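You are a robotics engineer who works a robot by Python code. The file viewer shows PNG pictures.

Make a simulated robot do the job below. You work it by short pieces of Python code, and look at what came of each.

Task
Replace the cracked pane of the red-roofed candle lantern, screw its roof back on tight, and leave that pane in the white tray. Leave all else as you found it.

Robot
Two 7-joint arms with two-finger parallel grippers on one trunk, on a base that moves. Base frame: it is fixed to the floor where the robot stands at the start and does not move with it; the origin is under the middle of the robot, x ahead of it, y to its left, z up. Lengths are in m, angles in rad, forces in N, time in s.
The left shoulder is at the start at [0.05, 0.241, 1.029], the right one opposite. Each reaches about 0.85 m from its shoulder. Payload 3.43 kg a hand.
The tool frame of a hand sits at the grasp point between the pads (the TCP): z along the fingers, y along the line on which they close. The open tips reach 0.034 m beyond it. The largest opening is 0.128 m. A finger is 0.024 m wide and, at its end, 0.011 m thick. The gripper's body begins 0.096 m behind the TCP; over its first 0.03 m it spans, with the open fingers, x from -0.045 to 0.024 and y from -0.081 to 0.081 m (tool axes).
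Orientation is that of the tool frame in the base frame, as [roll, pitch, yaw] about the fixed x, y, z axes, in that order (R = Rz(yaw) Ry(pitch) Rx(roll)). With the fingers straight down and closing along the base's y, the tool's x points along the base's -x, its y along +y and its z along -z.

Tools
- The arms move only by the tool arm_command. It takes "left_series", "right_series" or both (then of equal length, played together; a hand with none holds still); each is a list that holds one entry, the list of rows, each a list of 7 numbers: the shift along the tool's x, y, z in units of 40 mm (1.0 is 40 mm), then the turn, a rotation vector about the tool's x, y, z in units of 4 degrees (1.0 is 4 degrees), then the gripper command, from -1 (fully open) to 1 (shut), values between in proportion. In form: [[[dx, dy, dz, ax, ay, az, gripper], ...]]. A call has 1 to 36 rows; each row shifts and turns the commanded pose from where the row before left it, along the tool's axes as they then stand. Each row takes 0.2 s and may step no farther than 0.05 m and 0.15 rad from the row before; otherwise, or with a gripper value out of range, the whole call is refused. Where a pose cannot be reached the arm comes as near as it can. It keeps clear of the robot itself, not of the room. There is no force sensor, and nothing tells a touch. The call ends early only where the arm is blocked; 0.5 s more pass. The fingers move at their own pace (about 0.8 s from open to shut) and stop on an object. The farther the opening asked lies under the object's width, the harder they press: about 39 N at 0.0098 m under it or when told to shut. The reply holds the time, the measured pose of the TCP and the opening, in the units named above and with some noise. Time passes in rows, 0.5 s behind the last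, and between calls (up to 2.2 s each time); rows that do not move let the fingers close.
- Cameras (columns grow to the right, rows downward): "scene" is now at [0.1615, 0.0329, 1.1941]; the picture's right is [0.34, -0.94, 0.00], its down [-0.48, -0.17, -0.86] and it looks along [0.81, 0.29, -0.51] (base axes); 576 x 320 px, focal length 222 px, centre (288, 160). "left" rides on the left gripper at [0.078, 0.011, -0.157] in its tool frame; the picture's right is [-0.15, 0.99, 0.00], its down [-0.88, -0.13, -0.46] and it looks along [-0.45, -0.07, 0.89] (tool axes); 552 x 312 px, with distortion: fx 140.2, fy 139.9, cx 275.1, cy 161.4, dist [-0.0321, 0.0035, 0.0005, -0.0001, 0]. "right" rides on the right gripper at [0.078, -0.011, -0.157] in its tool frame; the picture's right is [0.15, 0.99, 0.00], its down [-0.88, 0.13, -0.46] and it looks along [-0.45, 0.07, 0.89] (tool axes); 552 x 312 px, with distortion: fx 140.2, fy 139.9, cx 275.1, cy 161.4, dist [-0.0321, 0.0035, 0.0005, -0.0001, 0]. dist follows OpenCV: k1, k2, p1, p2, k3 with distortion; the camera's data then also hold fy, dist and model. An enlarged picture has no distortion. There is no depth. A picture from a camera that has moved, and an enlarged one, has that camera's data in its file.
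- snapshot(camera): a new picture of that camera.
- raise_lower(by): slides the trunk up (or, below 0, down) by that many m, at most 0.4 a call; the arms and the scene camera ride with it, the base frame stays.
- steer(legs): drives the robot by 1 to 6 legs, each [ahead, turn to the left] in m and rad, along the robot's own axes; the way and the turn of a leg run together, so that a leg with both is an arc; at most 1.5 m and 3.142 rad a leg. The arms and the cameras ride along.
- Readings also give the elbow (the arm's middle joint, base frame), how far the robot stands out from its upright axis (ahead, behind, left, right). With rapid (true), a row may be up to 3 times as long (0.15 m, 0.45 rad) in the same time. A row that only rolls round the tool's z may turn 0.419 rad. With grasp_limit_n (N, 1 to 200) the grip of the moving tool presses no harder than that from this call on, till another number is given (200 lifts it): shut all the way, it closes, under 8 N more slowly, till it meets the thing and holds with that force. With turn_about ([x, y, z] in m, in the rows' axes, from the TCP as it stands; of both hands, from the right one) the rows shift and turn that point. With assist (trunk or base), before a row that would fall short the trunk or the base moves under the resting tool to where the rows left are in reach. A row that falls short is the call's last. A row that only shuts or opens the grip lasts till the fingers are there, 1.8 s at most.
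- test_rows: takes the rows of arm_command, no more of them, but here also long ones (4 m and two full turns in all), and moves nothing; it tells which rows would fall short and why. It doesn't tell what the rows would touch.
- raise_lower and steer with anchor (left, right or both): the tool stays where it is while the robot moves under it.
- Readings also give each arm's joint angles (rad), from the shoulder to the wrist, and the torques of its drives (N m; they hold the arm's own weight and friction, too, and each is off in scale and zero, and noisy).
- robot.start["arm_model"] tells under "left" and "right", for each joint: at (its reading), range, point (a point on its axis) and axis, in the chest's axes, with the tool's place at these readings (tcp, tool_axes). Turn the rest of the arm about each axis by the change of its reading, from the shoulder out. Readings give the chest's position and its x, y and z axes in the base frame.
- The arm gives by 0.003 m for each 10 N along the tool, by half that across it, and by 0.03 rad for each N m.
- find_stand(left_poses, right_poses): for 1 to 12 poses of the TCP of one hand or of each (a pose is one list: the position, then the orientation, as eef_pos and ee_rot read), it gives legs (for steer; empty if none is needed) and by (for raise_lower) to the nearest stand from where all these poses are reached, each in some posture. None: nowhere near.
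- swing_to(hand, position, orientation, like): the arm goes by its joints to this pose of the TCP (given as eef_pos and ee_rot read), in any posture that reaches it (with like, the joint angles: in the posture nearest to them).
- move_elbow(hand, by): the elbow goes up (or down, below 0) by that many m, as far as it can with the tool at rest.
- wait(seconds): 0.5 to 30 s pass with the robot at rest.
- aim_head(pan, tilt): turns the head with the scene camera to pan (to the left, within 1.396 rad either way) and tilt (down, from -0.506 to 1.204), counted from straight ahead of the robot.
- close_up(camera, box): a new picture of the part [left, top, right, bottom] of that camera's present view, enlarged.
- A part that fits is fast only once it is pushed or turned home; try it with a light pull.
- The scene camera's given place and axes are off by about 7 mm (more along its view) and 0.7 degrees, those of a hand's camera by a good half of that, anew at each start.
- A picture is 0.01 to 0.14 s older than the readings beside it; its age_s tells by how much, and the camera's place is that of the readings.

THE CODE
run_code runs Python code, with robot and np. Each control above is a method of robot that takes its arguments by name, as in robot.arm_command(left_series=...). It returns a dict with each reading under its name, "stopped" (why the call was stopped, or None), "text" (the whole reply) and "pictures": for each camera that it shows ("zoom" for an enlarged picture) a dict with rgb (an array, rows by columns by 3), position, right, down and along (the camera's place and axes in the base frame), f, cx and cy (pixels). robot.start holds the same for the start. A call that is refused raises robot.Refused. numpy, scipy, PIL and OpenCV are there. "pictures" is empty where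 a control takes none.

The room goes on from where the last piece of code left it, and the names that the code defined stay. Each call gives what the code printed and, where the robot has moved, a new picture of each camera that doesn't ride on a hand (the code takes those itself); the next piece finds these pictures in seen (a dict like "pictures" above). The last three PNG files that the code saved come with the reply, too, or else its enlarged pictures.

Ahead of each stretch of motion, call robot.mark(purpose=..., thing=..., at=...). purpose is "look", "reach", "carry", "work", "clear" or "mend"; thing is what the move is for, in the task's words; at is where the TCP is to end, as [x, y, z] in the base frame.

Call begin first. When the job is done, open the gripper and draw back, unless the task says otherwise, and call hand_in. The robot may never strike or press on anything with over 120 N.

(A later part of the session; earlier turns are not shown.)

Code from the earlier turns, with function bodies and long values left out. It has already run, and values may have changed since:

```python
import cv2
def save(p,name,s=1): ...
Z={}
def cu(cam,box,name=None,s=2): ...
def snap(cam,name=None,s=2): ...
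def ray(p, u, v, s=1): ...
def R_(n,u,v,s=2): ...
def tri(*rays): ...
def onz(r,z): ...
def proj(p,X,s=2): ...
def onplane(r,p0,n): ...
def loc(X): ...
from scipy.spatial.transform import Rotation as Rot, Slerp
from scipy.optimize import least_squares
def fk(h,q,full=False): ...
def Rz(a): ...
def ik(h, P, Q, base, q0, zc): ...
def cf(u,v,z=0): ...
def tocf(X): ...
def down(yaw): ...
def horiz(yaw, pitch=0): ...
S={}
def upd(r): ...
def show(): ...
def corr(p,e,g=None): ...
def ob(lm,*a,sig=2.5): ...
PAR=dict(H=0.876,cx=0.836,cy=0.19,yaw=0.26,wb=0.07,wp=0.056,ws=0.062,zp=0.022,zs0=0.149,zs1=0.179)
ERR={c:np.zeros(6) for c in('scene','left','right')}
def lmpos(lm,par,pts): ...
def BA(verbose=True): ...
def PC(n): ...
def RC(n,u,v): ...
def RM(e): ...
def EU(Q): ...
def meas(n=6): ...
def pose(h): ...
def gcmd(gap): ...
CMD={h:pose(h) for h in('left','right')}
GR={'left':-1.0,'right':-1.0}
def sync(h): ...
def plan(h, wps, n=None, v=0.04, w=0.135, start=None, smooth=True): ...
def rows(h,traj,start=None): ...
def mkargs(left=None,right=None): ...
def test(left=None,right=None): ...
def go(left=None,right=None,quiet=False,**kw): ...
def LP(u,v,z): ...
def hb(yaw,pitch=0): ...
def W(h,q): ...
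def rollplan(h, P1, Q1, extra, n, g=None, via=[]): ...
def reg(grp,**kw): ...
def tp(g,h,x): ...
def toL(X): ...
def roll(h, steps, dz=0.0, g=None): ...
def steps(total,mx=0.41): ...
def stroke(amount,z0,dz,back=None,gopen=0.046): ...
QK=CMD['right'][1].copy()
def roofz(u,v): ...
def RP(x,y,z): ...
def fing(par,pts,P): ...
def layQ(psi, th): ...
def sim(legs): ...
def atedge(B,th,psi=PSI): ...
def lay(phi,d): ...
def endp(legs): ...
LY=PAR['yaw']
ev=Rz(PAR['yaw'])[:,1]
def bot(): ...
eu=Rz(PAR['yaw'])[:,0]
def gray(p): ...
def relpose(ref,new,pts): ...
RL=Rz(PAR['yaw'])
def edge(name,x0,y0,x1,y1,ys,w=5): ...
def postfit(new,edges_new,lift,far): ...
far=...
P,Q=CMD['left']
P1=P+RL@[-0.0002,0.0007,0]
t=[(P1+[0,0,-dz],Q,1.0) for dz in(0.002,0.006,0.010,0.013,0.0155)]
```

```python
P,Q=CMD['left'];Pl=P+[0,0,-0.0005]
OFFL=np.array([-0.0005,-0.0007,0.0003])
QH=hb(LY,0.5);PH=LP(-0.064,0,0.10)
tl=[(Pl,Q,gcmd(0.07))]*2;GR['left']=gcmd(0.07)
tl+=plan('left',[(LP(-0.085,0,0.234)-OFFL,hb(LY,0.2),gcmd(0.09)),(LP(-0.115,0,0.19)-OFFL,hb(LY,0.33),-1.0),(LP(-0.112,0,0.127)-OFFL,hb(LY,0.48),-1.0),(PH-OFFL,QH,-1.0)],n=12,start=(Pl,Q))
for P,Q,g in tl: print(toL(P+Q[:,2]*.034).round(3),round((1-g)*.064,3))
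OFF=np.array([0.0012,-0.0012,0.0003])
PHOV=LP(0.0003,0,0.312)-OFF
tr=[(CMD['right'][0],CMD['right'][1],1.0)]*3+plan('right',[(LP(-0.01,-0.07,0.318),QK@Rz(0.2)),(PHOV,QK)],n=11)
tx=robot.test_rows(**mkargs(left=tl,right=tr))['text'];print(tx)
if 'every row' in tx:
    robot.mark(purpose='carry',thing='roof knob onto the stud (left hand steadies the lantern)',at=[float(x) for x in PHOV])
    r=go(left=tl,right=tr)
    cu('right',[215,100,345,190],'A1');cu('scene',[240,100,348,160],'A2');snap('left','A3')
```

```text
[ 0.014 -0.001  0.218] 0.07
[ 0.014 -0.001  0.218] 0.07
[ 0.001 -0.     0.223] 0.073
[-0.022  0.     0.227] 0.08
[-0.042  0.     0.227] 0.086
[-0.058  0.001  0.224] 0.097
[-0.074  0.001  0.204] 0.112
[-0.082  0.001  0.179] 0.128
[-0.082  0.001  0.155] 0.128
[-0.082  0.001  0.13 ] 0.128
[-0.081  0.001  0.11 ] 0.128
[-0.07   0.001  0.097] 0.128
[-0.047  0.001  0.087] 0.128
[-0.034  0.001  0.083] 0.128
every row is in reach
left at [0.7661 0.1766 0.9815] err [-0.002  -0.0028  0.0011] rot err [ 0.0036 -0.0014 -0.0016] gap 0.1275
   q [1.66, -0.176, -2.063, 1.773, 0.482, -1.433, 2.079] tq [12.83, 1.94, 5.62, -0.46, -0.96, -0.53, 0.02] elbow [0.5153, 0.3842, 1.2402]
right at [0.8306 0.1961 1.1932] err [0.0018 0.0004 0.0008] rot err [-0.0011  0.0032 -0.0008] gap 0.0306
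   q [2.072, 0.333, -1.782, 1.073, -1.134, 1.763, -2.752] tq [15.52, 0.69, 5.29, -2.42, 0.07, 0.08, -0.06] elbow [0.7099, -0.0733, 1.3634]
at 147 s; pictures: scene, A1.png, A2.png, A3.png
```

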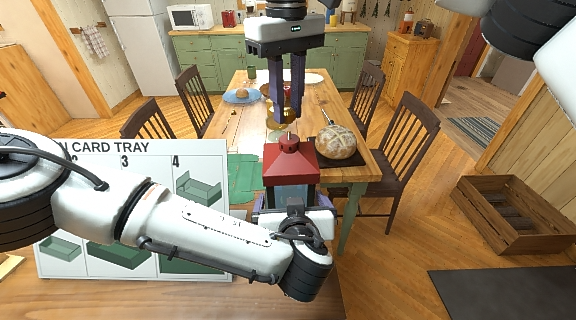

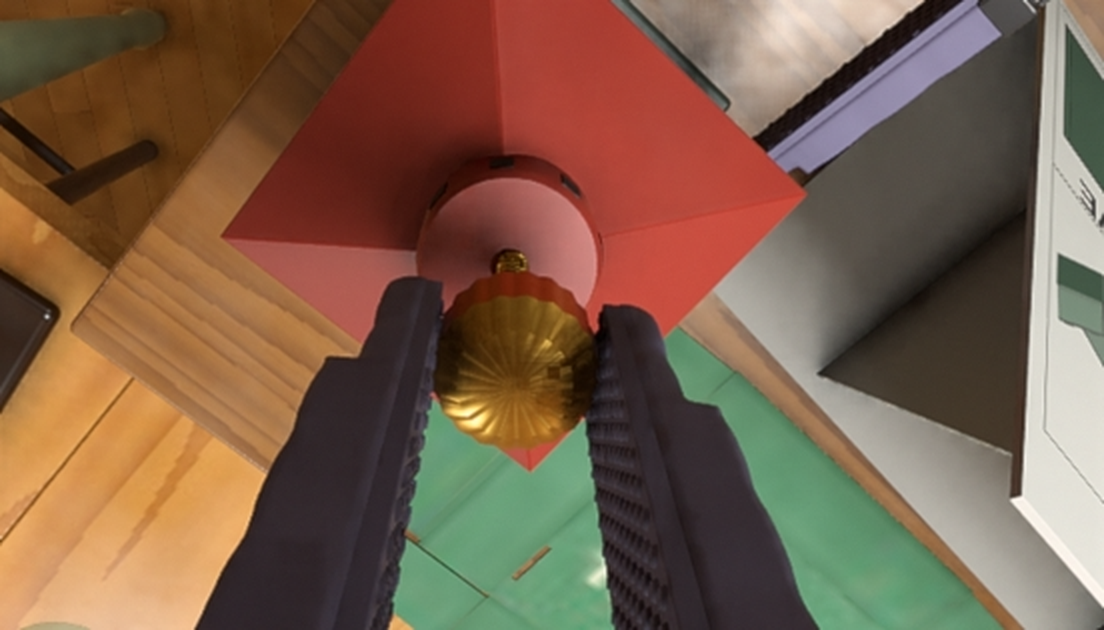

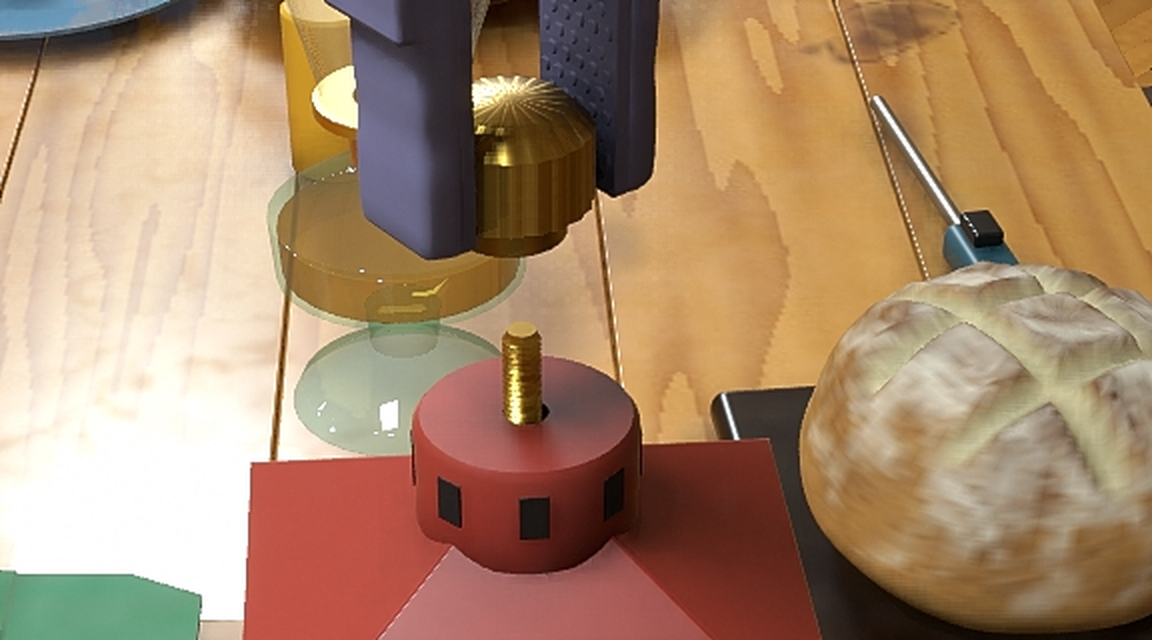

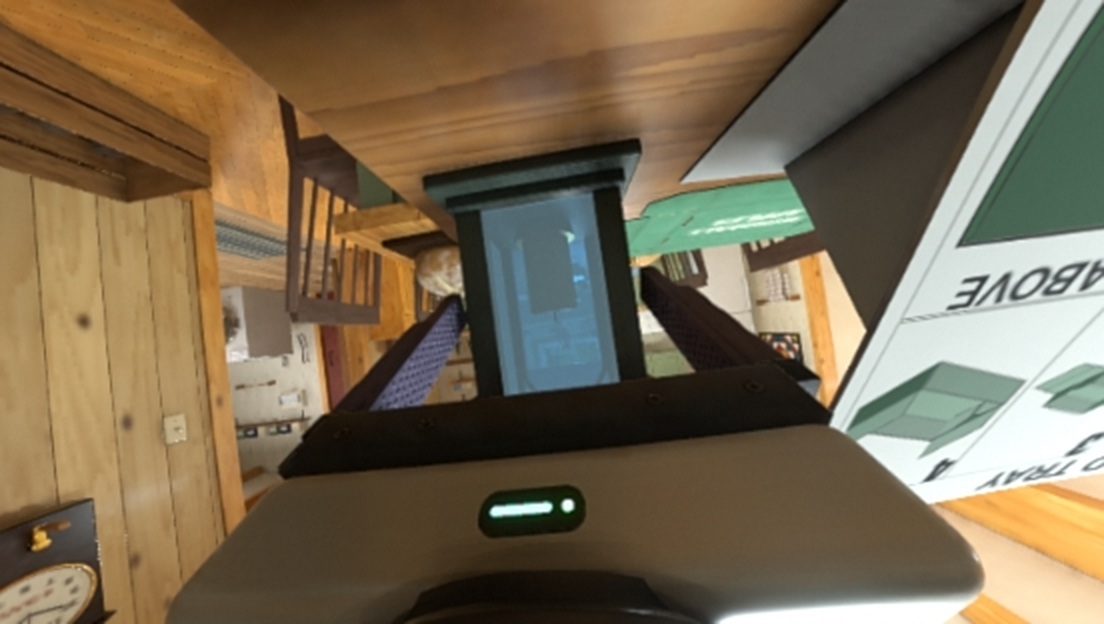

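```python
def intool(name,PQ,uv,z):
    c=corr(Z[name],ERR['right']);o,d=ray(c,*uv,2);P,Q=PQ
    o=Q.T@(o-P);d=Q.T@d;return o+d*(z-o[2])/d[2]
PQ=pose('right')
print('apex now',intool('A1',PQ,(515,388),0.0115),'stud now',intool('A1',PQ,(511,263),0.082))
print('apex h2',intool('A1',PQ,(515,385),0.0115),'stud h2',intool('A1',PQ,(518,262),0.082))
cu('right',[258,118,294,150],'A4');cu('scene',[270,108,310,146],'A5')
```

```text
apex now [0.0003 0.0018 0.0115] stud now [0.0022 0.0003 0.082 ]
apex h2 [0.0009 0.0017 0.0115] stud h2 [0.0027 0.002  0.082 ]
at 147 s; pictures: A4.png, A5.png
```

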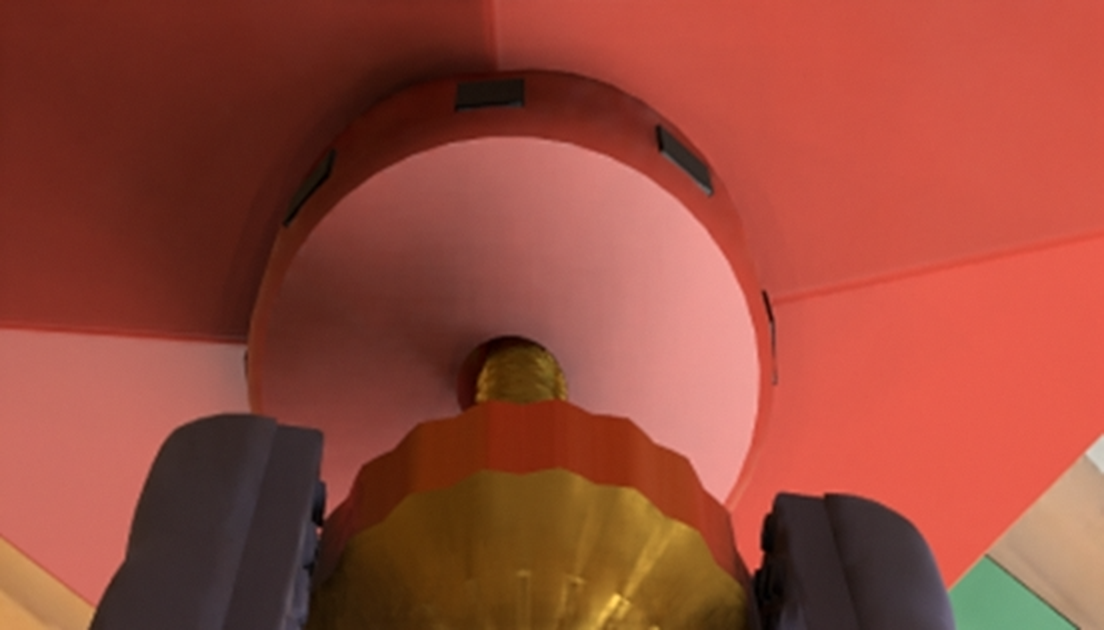

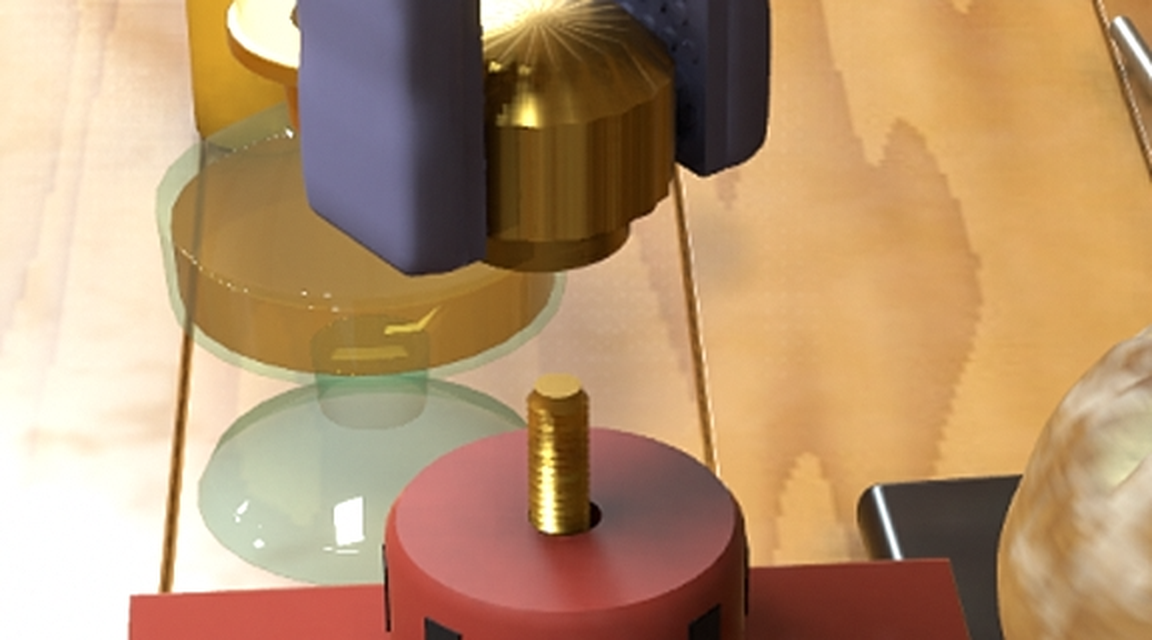

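```python
P,Q=CMD['right'];P1=P+RL@[0,-0.0013,0]
tr=[(P1+[0,0,-dz],Q,1.0) for dz in(0.004,0.011,0.017,0.021,0.024,0.027,0.030)]
Pl,Ql=CMD['left'];tl=[(Pl,Ql,gcmd(0.105))]
r=go(left=tl,right=tr)
cu('right',[215,100,345,190],'A1');cu('scene',[270,108,310,146],'A5')
```

```text
left at [0.7659 0.1771 0.9815] err [-0.0022 -0.0023  0.0011] rot err [ 0.0024 -0.0027 -0.0043] gap 0.112
   q [1.66, -0.173, -2.063, 1.777, 0.478, -1.431, 2.079] tq [12.32, 1.26, 5.25, -0.75, -0.88, -0.65, -0.02] elbow [0.5155, 0.3865, 1.2439]
right at [0.8302 0.1939 1.1614] err [ 0.0011 -0.0005 -0.001 ] rot err [-0.0011  0.0032 -0.0008] gap 0.0306
   q [2.032, 0.375, -1.791, 1.159, -1.161, 1.703, -2.719] tq [15.61, 0.86, 5.28, -2.4, -0.01, 0.02, 0.01] elbow [0.7181, -0.083, 1.351]
at 149 s; pictures: scene, A1.png, A5.png
```

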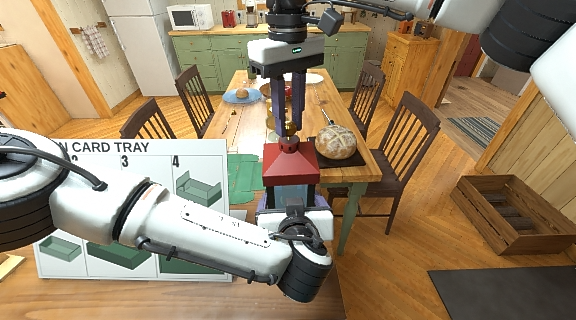

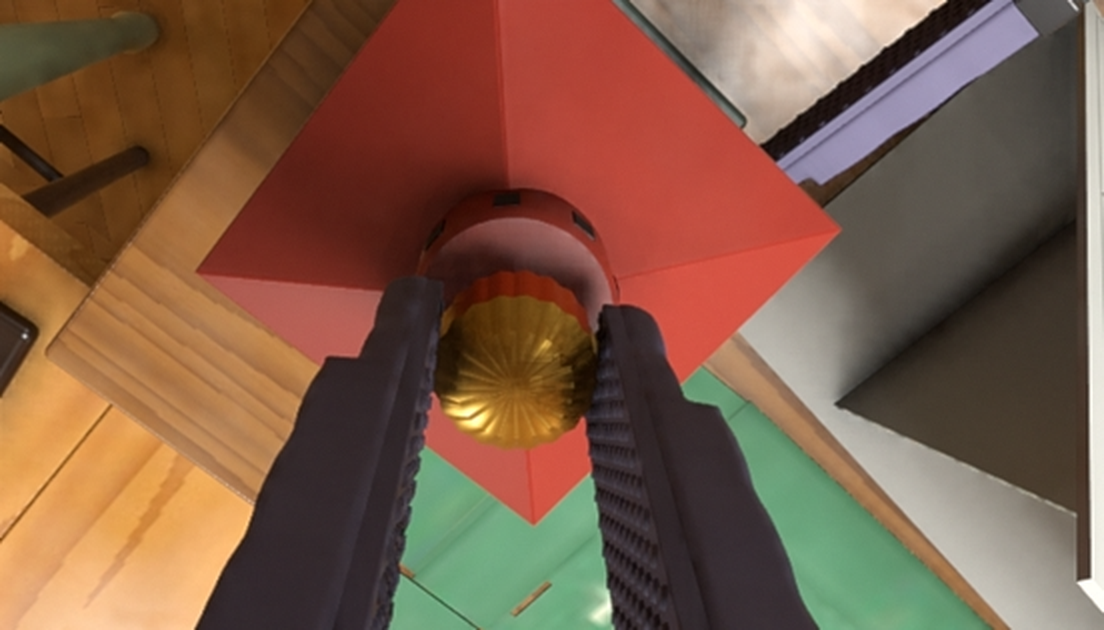

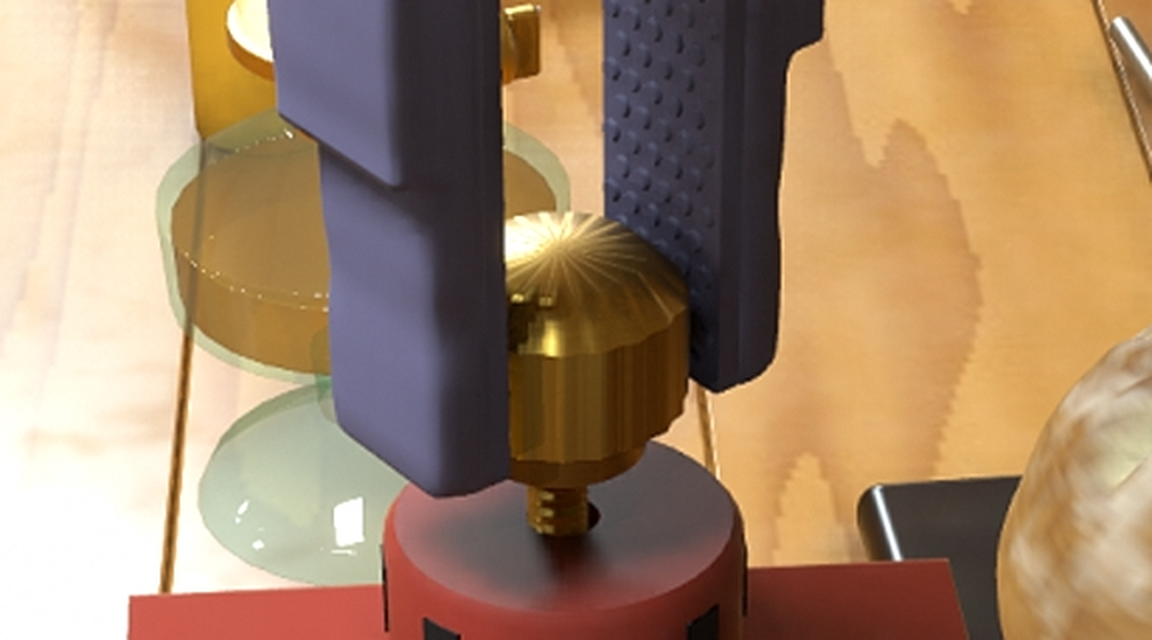

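```python
P,Q=CMD['right'];P1=P+[0,0,-0.0095]
t=[(P+[0,0,-0.004],Q,1.0),(P+[0,0,-0.0075],Q,1.0),(P1,Q,1.0)];a=0
for s in steps(5.35): a+=s;t.append((P1+[0,0,-0.0012*a/5.35],Q@Rz(a),1.0))
robot.mark(purpose='work',thing='roof knob (screw on)',at=[float(x) for x in t[-1][0]])
print(robot.test_rows(**mkargs(right=t))['text'])
r=go(right=t);IN=5.35
print(S['left_joint torques'])
cu('right',[215,100,345,190],'B1');cu('scene',[270,108,310,146],'B2')
```

```text
every row is in reach
right at [0.8288 0.1948 1.1555] err [-0.0003  0.0004  0.0038] rot err [-0.0028 -0.0011 -0.001 ] gap 0.0306
   q [2.262, 0.269, -2.26, 1.176, -0.785, 1.477, 2.496] tq [12.29, -0.61, 2.95, -3.14, 0.23, -0.05, 0.06] elbow [0.6851, -0.0674, 1.4039]
[12.8, 1.58, 5.56, -0.12, -0.9, -0.56, 0.01]
at 153 s; pictures: scene, B1.png, B2.png
```

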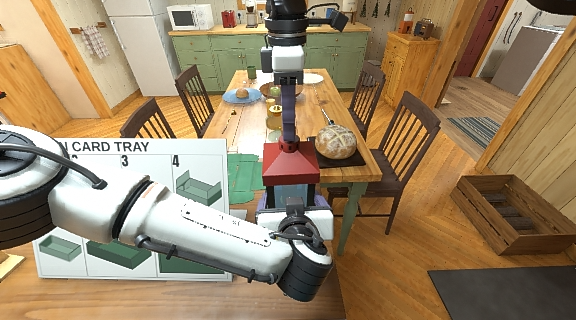

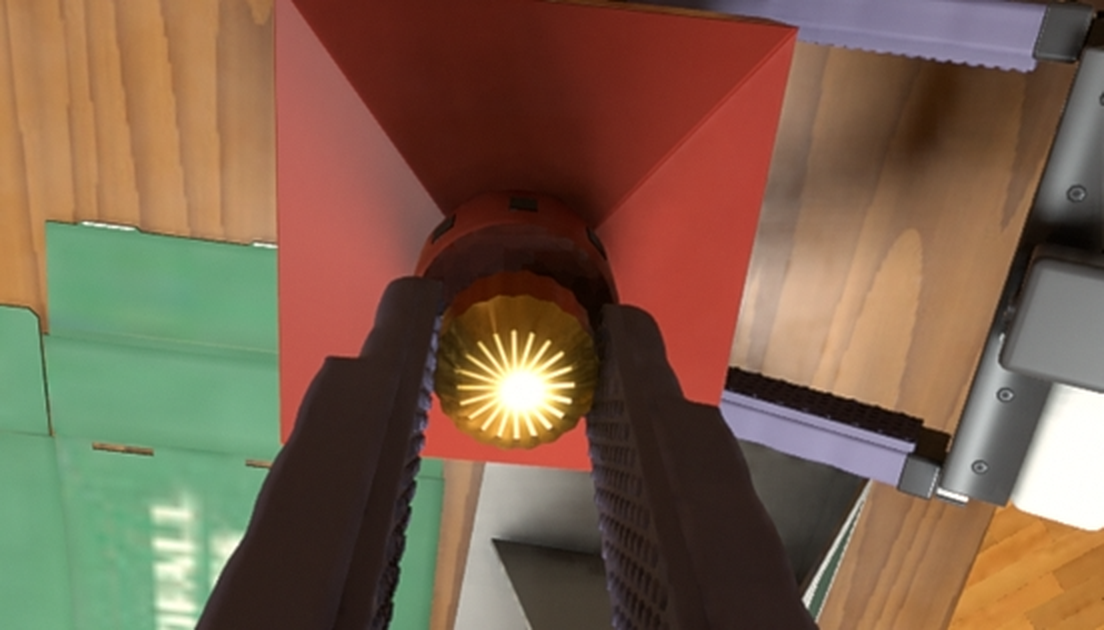

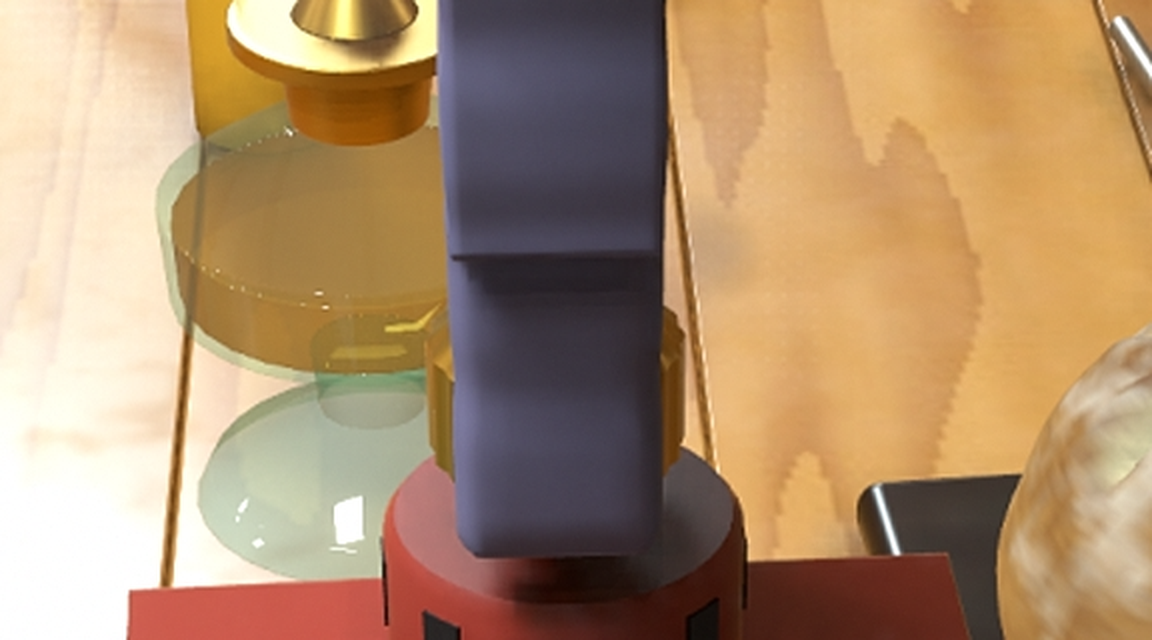

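```python
PK=CMD['right'][0].copy()
t=stroke(5.35,PK[2]+0.0015,-0.0018)
k=[i for i,x in enumerate(t) if x[2]==1.0][0]
r=go(right=t[:k+1])
cu('scene',[270,108,310,146],'B3')
r=go(right=t[k+1:]);IN+=5.35
print(IN,S['left_joint torques'])
cu('right',[215,100,345,190],'B1');cu('scene',[270,108,310,146],'B2')
```

```text
right at [0.8286 0.193  1.1529] err [-0.0005 -0.0014 -0.0003] rot err [-0.0019  0.0009  0.0022] gap 0.0313
   q [1.92, 0.394, -1.618, 1.183, -1.304, 1.777, -2.677] tq [15.7, 0.7, 5.39, -1.64, -0.04, 0.16, 0.01] elbow [0.7287, -0.0806, 1.3225]
right at [0.8297 0.1938 1.1515] err [ 0.0006 -0.0006  0.0001] rot err [ 0.0024 -0.0022 -0.006 ] gap 0.0313
   q [2.243, 0.288, -2.225, 1.189, -0.822, 1.478, 2.52] tq [15.49, 0.26, 4.19, -3.91, 0.1, -0.08, 0.05] elbow [0.6857, -0.0742, 1.4026]
10.7 [12.46, 1.61, 5.4, -0.48, -0.93, -0.54, -0.01]
at 161 s; pictures: scene, B3.png, B1.png, B2.png
```

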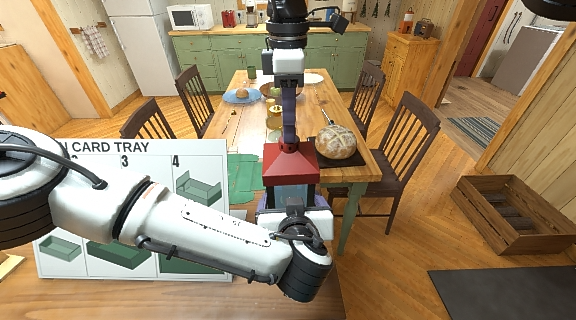

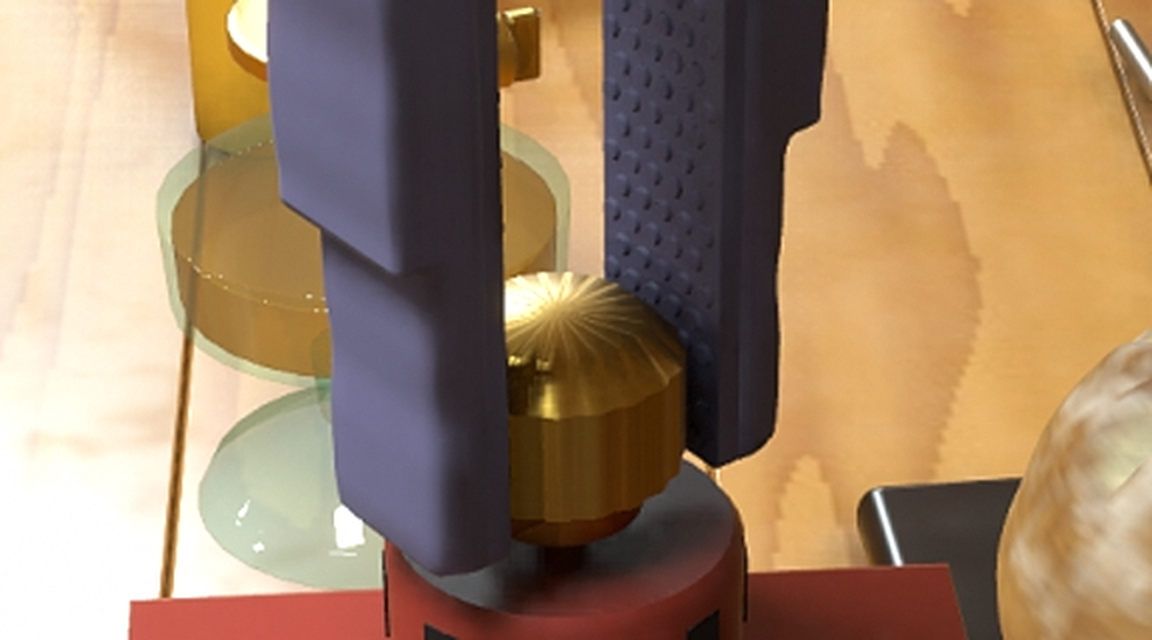

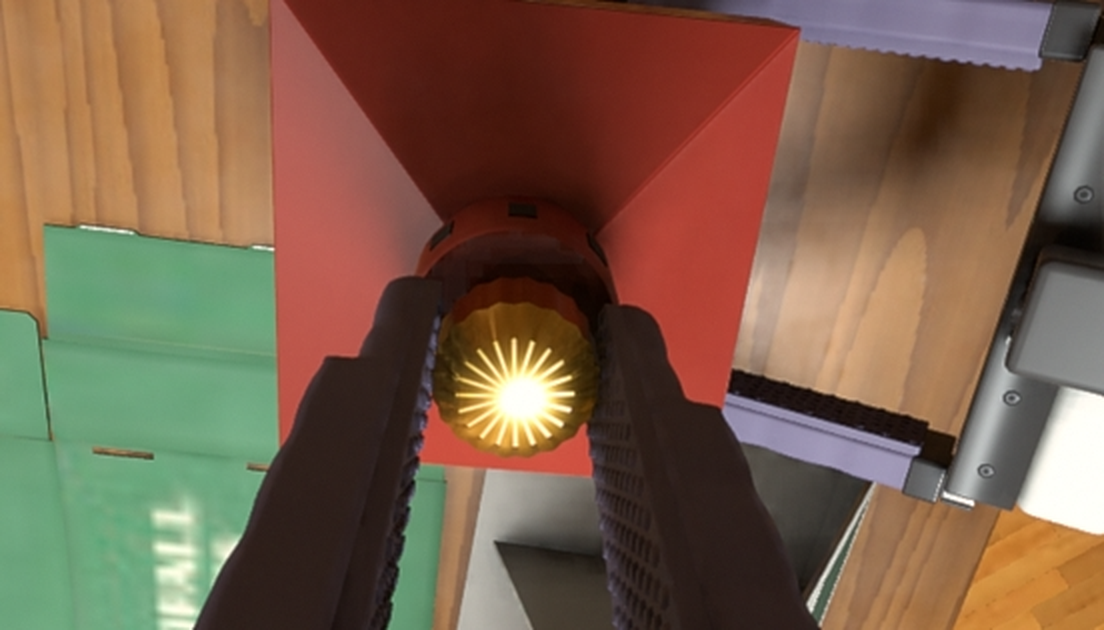

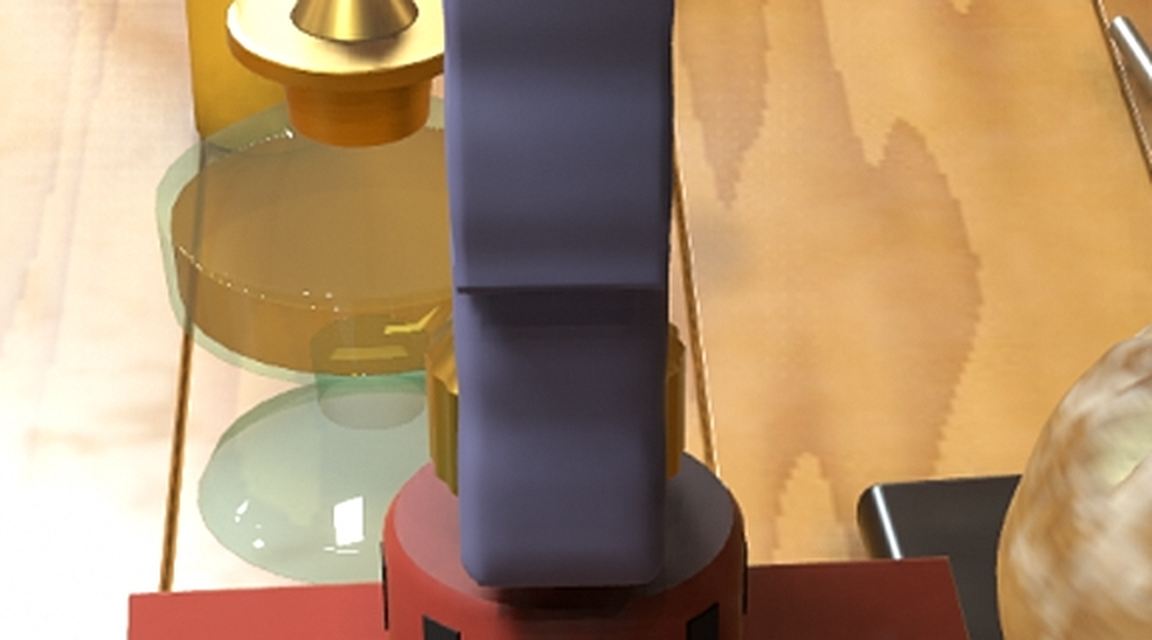

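```python
def knobgap(name,barrel,cl,cr):
    c=corr(Z[name],ERR['scene'])
    dz=np.mean([toL(onplane(ray(c,*uv,2),LP(PAR['ws'],0,0),eu))[2] for uv in(cl,cr)])-PAR['zs1']
    return toL(onplane(ray(c,*barrel,2),LP(-0.0162,0,0),eu))[2]-dz,dz
print('seated at start',knobgap('d1',(578,204),(296,262),(825,245)),'now-1',knobgap('B3',(560,522),(131,601),(948,565)))
t=stroke(5.35,1.1525,-0.0013)
r=go(right=t);IN+=5.35
print(IN,S['left_joint torques'])
cu('right',[215,100,345,190],'B1');cu('scene',[270,108,310,146],'B2')
```

```text
seated at start (np.float64(0.2372322989042094), np.float64(-0.00011678618461377632)) now-1 (np.float64(0.24054857008306377), np.float64(0.0003146487379413754))
right at [0.829  0.1946 1.1524] err [-0.0001  0.0002  0.0012] rot err [ 0.0017  0.0019 -0.004 ] gap 0.0308
   q [2.227, 0.295, -2.197, 1.185, -0.841, 1.492, 2.525] tq [15.23, 0.94, 3.04, -3.53, -0.24, 0.46, 0.06] elbow [0.6898, -0.0715, 1.3963]
16.049999999999997 [12.82, 2.16, 5.21, -0.42, -0.78, -0.66, 0.02]
at 169 s; pictures: scene, B1.png, B2.png
```

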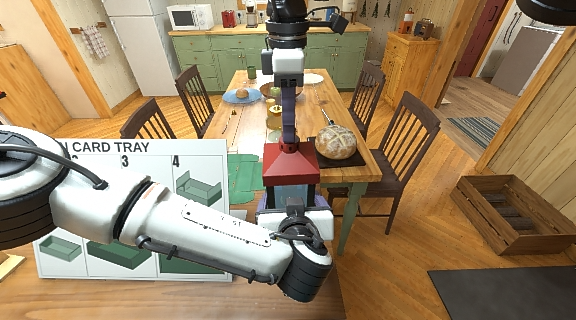

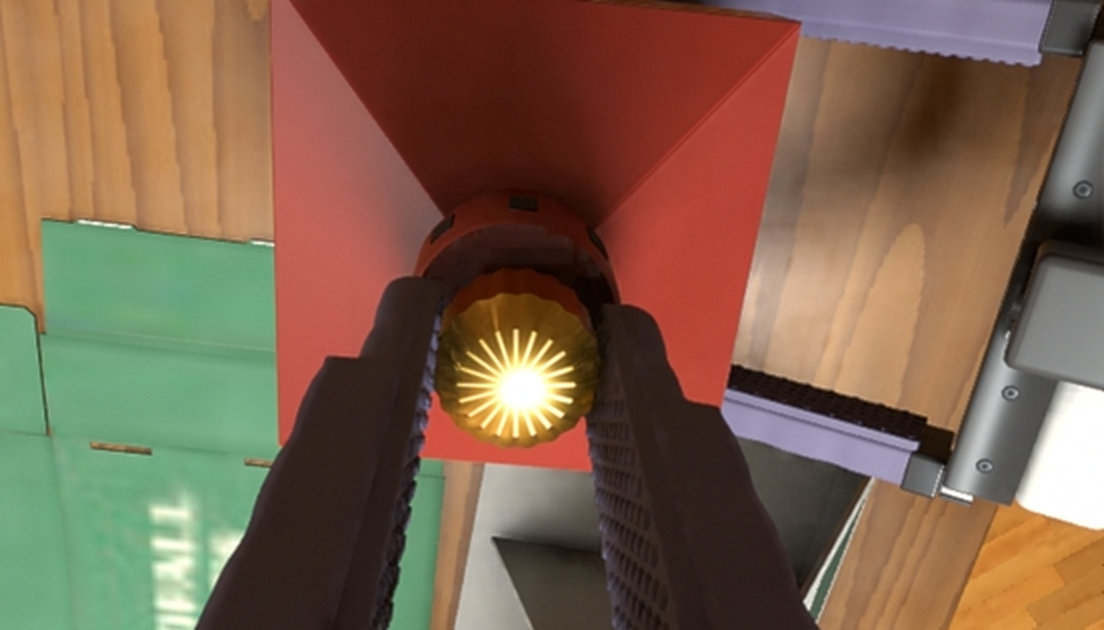

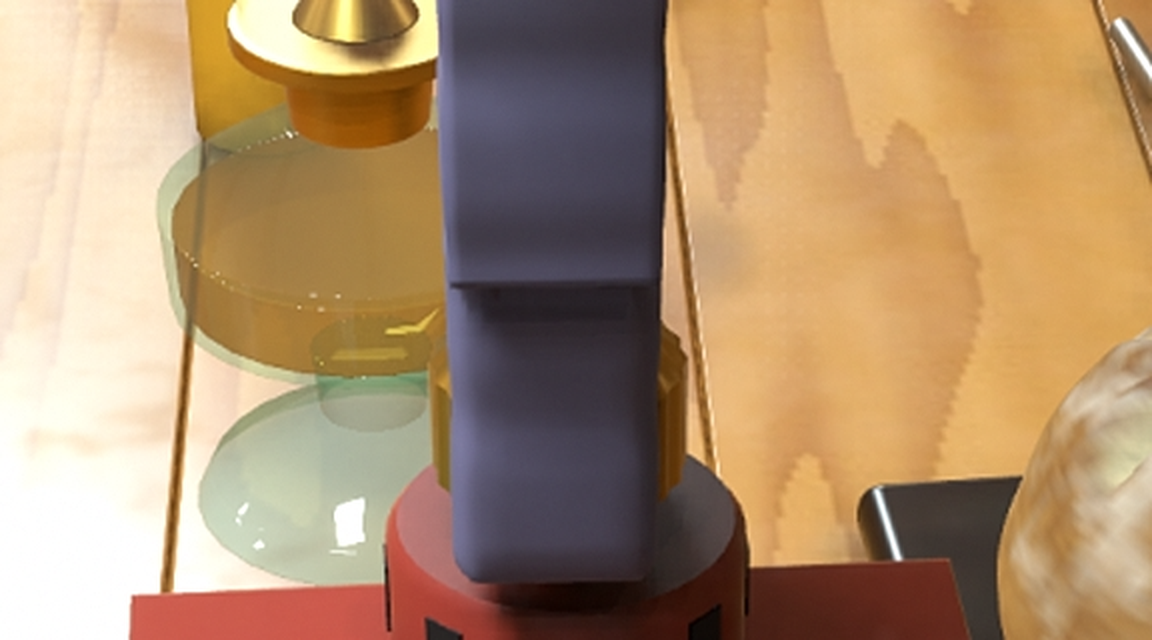

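```python
t=stroke(5.0,1.1505,-0.0012,back=-5.0)
r=go(right=t);IN+=5.0
print(IN,S['left_joint torques'])
cu('right',[215,100,345,190],'B1');cu('scene',[270,108,310,146],'B2')
```

```text
right at [0.8294 0.1944 1.1496] err [0.0003 0.     0.0003] rot err [ 0.0024 -0.0022 -0.007 ] gap 0.0307
   q [2.225, 0.298, -2.199, 1.196, -0.848, 1.484, 2.532] tq [15.34, 0.59, 4.31, -3.45, 0.04, -0.19, 0.04] elbow [0.692, -0.0738, 1.3951]
21.049999999999997 [12.74, 1.61, 5.36, -0.4, -0.92, -0.49, -0.03]
at 177 s; pictures: scene, B1.png, B2.png
```

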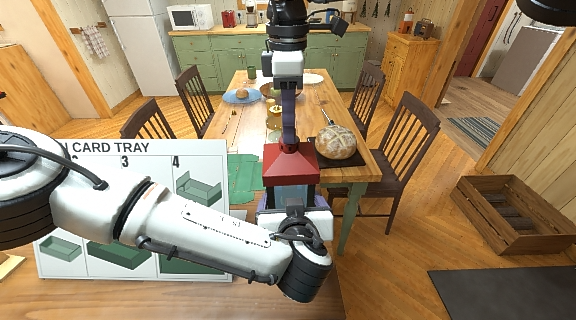

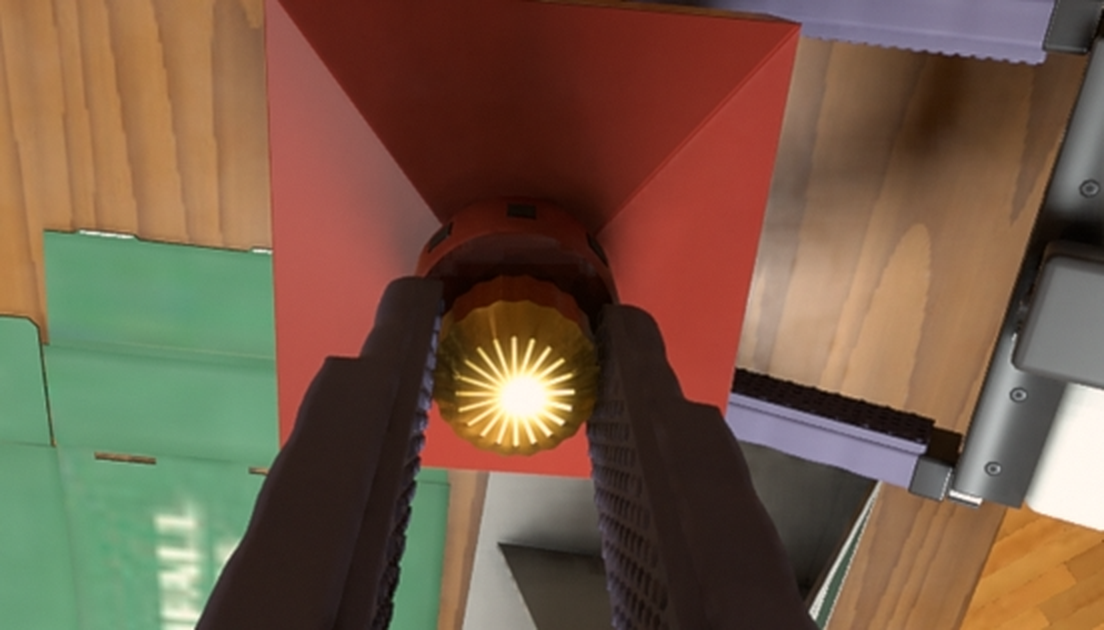

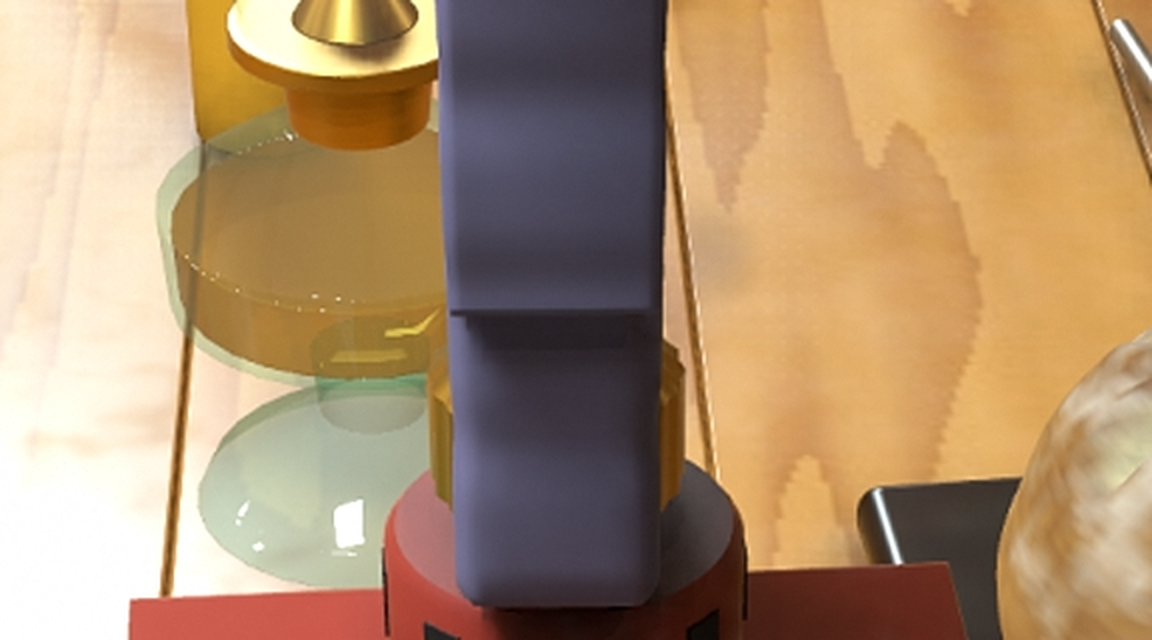

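```python
t=stroke(0.7,1.1492,-0.0001,back=-2.5)
r=go(right=t);IN+=0.7
cu('right',[258,125,294,157],'C0')
tq=S['right_joint torques'][6];print(IN,tq)
while tq<0.15 and S['right_joint angles'][6]<2.6:
    r=go(right=roll('right',[0.2]),quiet=True);IN+=0.2;tq=S['right_joint torques'][6];print(round(IN,2),S['right_joint torques'],S['left_joint torques'])
cu('right',[258,125,294,157],'C1');cu('scene',[270,108,310,146],'B2')
```

```text
right at [0.8299 0.1933 1.1499] err [ 0.0008 -0.0011  0.0008] rot err [0.0003 0.0034 0.    ] gap 0.0301
   q [2.086, 0.363, -1.934, 1.185, -1.066, 1.613, 0.808] tq [15.88, 0.93, 4.79, -3.42, -0.33, -0.49, 0.08] elbow [0.7121, -0.0797, 1.3622]
21.749999999999996 0.08
right at [0.8299 0.1933 1.1499] err [ 0.0008 -0.0011  0.0008] rot err [-0.0012  0.0028 -0.001 ] gap 0.0301
21.95 [15.82, 0.16, 5.15, -2.89, 0.04, -0.27, 0.07] [12.78, 1.71, 5.32, -0.22, -0.94, -0.51, 0.03]
right at [0.8299 0.1933 1.1499] err [ 0.0008 -0.0011  0.0008] rot err [-0.0006  0.003   0.    ] gap 0.0301
22.15 [16.81, 1.16, 5.13, -4.13, -0.39, -0.42, 0.05] [12.39, 1.69, 5.43, -0.34, -0.94, -0.61, 0.0]
right at [0.8299 0.1932 1.1498] err [ 0.0008 -0.0012  0.0007] rot err [ 0.0003  0.005  -0.001 ] gap 0.0301
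22.35 [16.96, 0.45, 4.98, -5.19, -0.4, -0.4, 0.09] [12.36, 1.71, 5.55, -0.85, -0.84, -0.48, -0.1]
right at [0.8299 0.1932 1.1498] err [ 0.0008 -0.0012  0.0007] rot err [ 0.0013  0.0016 -0.003 ] gap 0.0301
22.55 [17.14, 0.54, 4.99, -4.34, -0.41, -0.44, 0.01] [12.56, 1.53, 5.55, -0.28, -0.91, -0.56, -0.03]
right at [0.8299 0.1932 1.1497] err [ 0.0008 -0.0012  0.0006] rot err [ 0.0017  0.0037 -0.004 ] gap 0.0301
22.75 [17.03, 0.89, 4.31, -4.86, -0.44, -0.07, 0.05] [12.6, 1.95, 5.37, -0.4, -0.87, -0.61, 0.0]
right at [0.8299 0.1932 1.1497] err [ 0.0008 -0.0012  0.0006] rot err [ 0.0025  0.0017 -0.006 ] gap 0.0301
22.95 [15.99, 0.29, 4.77, -4.51, -0.32, -0.52, 0.08] [12.55, 1.65, 5.56, -0.36, -0.91, -0.52, -0.05]
right at [0.8298 0.1932 1.1497] err [ 0.0007 -0.0012  0.0006] rot err [ 0.0013  0.0016 -0.005 ] gap 0.0301
23.15 [17.91, 1.43, 6.0, -4.6, -0.1, -0.05, -0.08] [12.69, 1.99, 5.37, -0.33, -0.81, -0.48, -0.05]
right at [0.8298 0.1932 1.1496] err [ 0.0007 -0.0012  0.0005] rot err [ 0.0002 -0.0005 -0.001 ] gap 0.0301
23.35 [18.31, 0.38, 5.28, -5.29, -0.09, -0.22, 0.05] [12.84, 1.95, 5.4, -0.38, -0.85, -0.45, -0.02]
right at [0.8298 0.1932 1.1496] err [ 0.0007 -0.0012  0.0005] rot err [ 0.0021 -0.0002 -0.001 ] gap 0.0301
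23.55 [18.74, 0.66, 5.37, -5.39, -0.09, -0.39, 0.06] [12.51, 1.78, 5.3, -0.65, -0.89, -0.47, -0.03]
right at [0.8298 0.1932 1.1495] err [ 0.0007 -0.0012  0.0004] rot err [ 0.003  -0.0005  0.    ] gap 0.0301
23.75 [18.69, 0.67, 5.07, -5.56, -0.17, -0.37, 0.08] [12.56, 1.87, 5.23, -0.58, -0.88, -0.52, -0.03]
at 187 s; pictures: scene, C0.png, C1.png, B2.png
```

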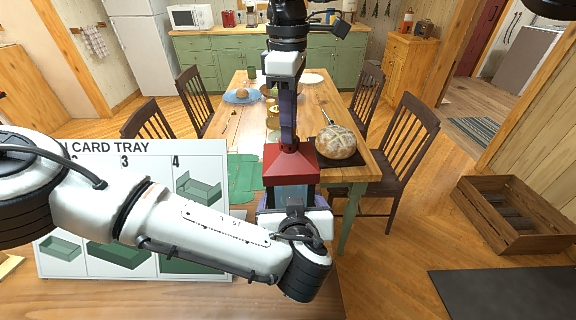

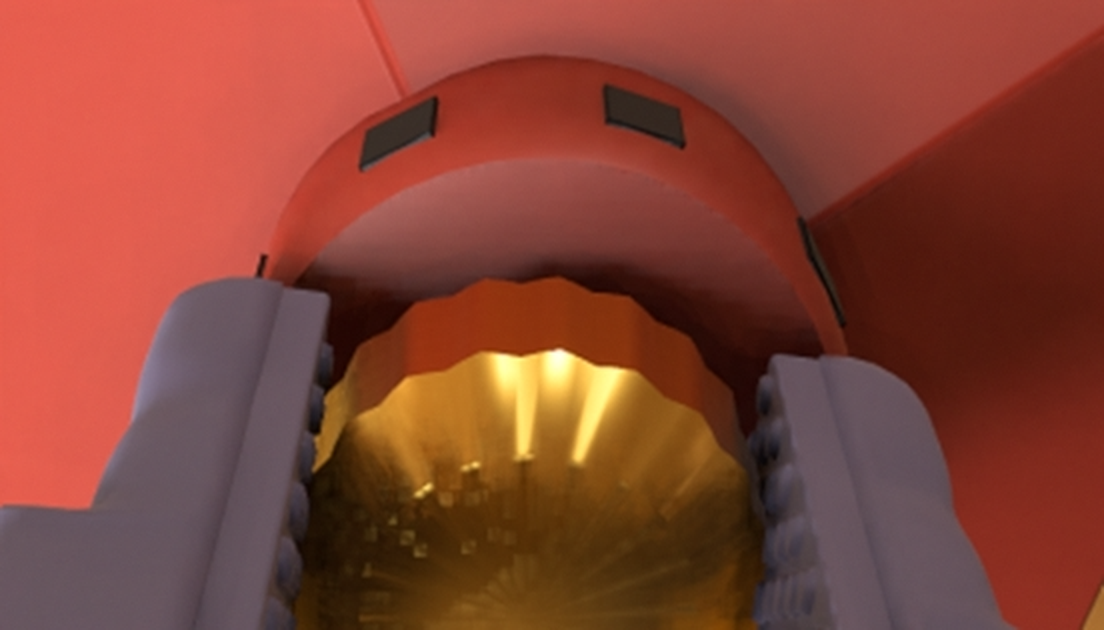

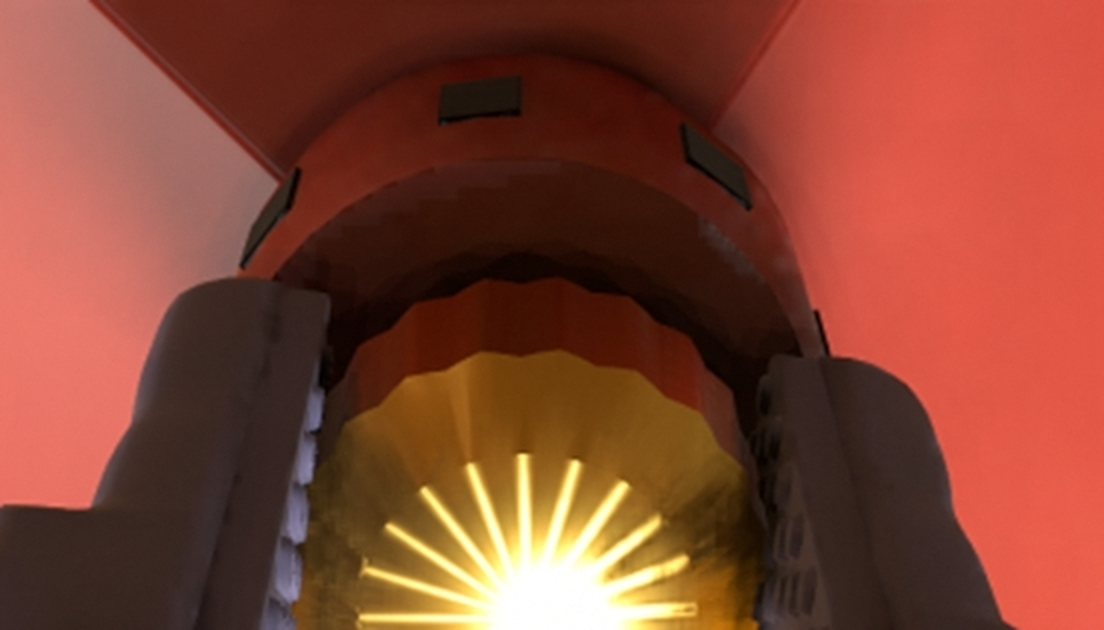

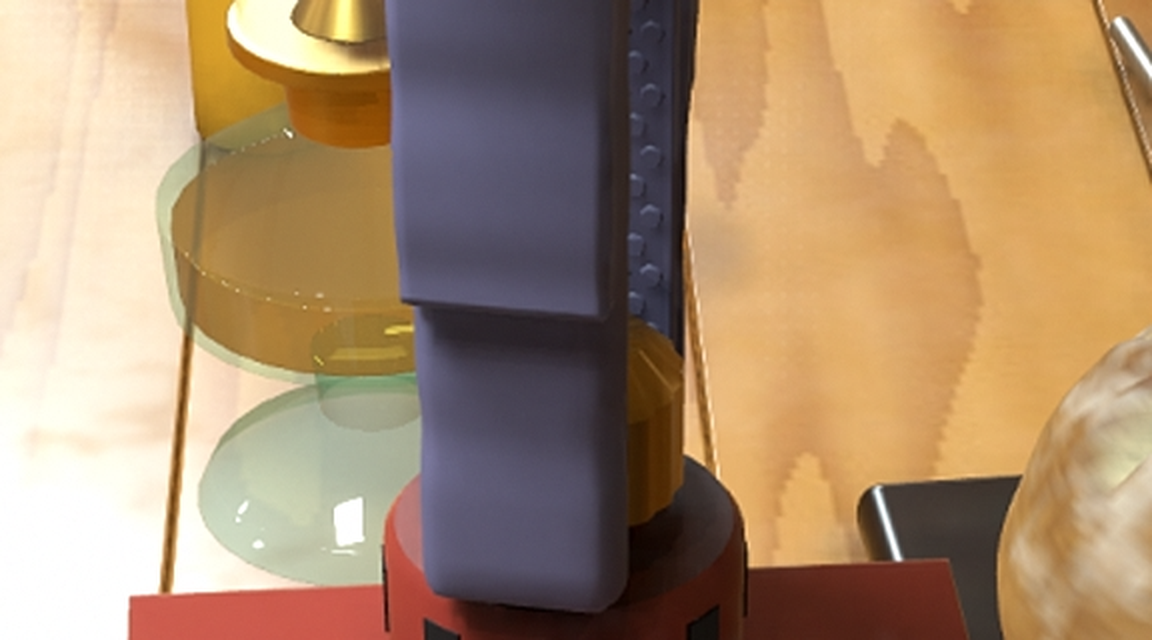

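```python
t=stroke(0.7,1.1487,-0.0001,back=-3.6)
k=[i for i,x in enumerate(t) if x[2]==1.0][0]
r=go(right=t[:k+1])
cu('scene',[270,112,310,150],'D1');cu('right',[258,125,294,157],'D0');save(Z['d1'],'Dref.png',2)
```

```text
right at [0.8298 0.1933 1.1499] err [ 0.0007 -0.0011  0.0012] rot err [ 0.0025 -0.0006 -0.003 ] gap 0.0311
   q [1.991, 0.393, -1.758, 1.192, -1.203, 1.695, -0.744] tq [15.66, 0.52, 5.52, -2.98, -0.41, -0.46, 0.05] elbow [0.7256, -0.0841, 1.341]
at 192 s; pictures: scene, D1.png, D0.png, Dref.png
```

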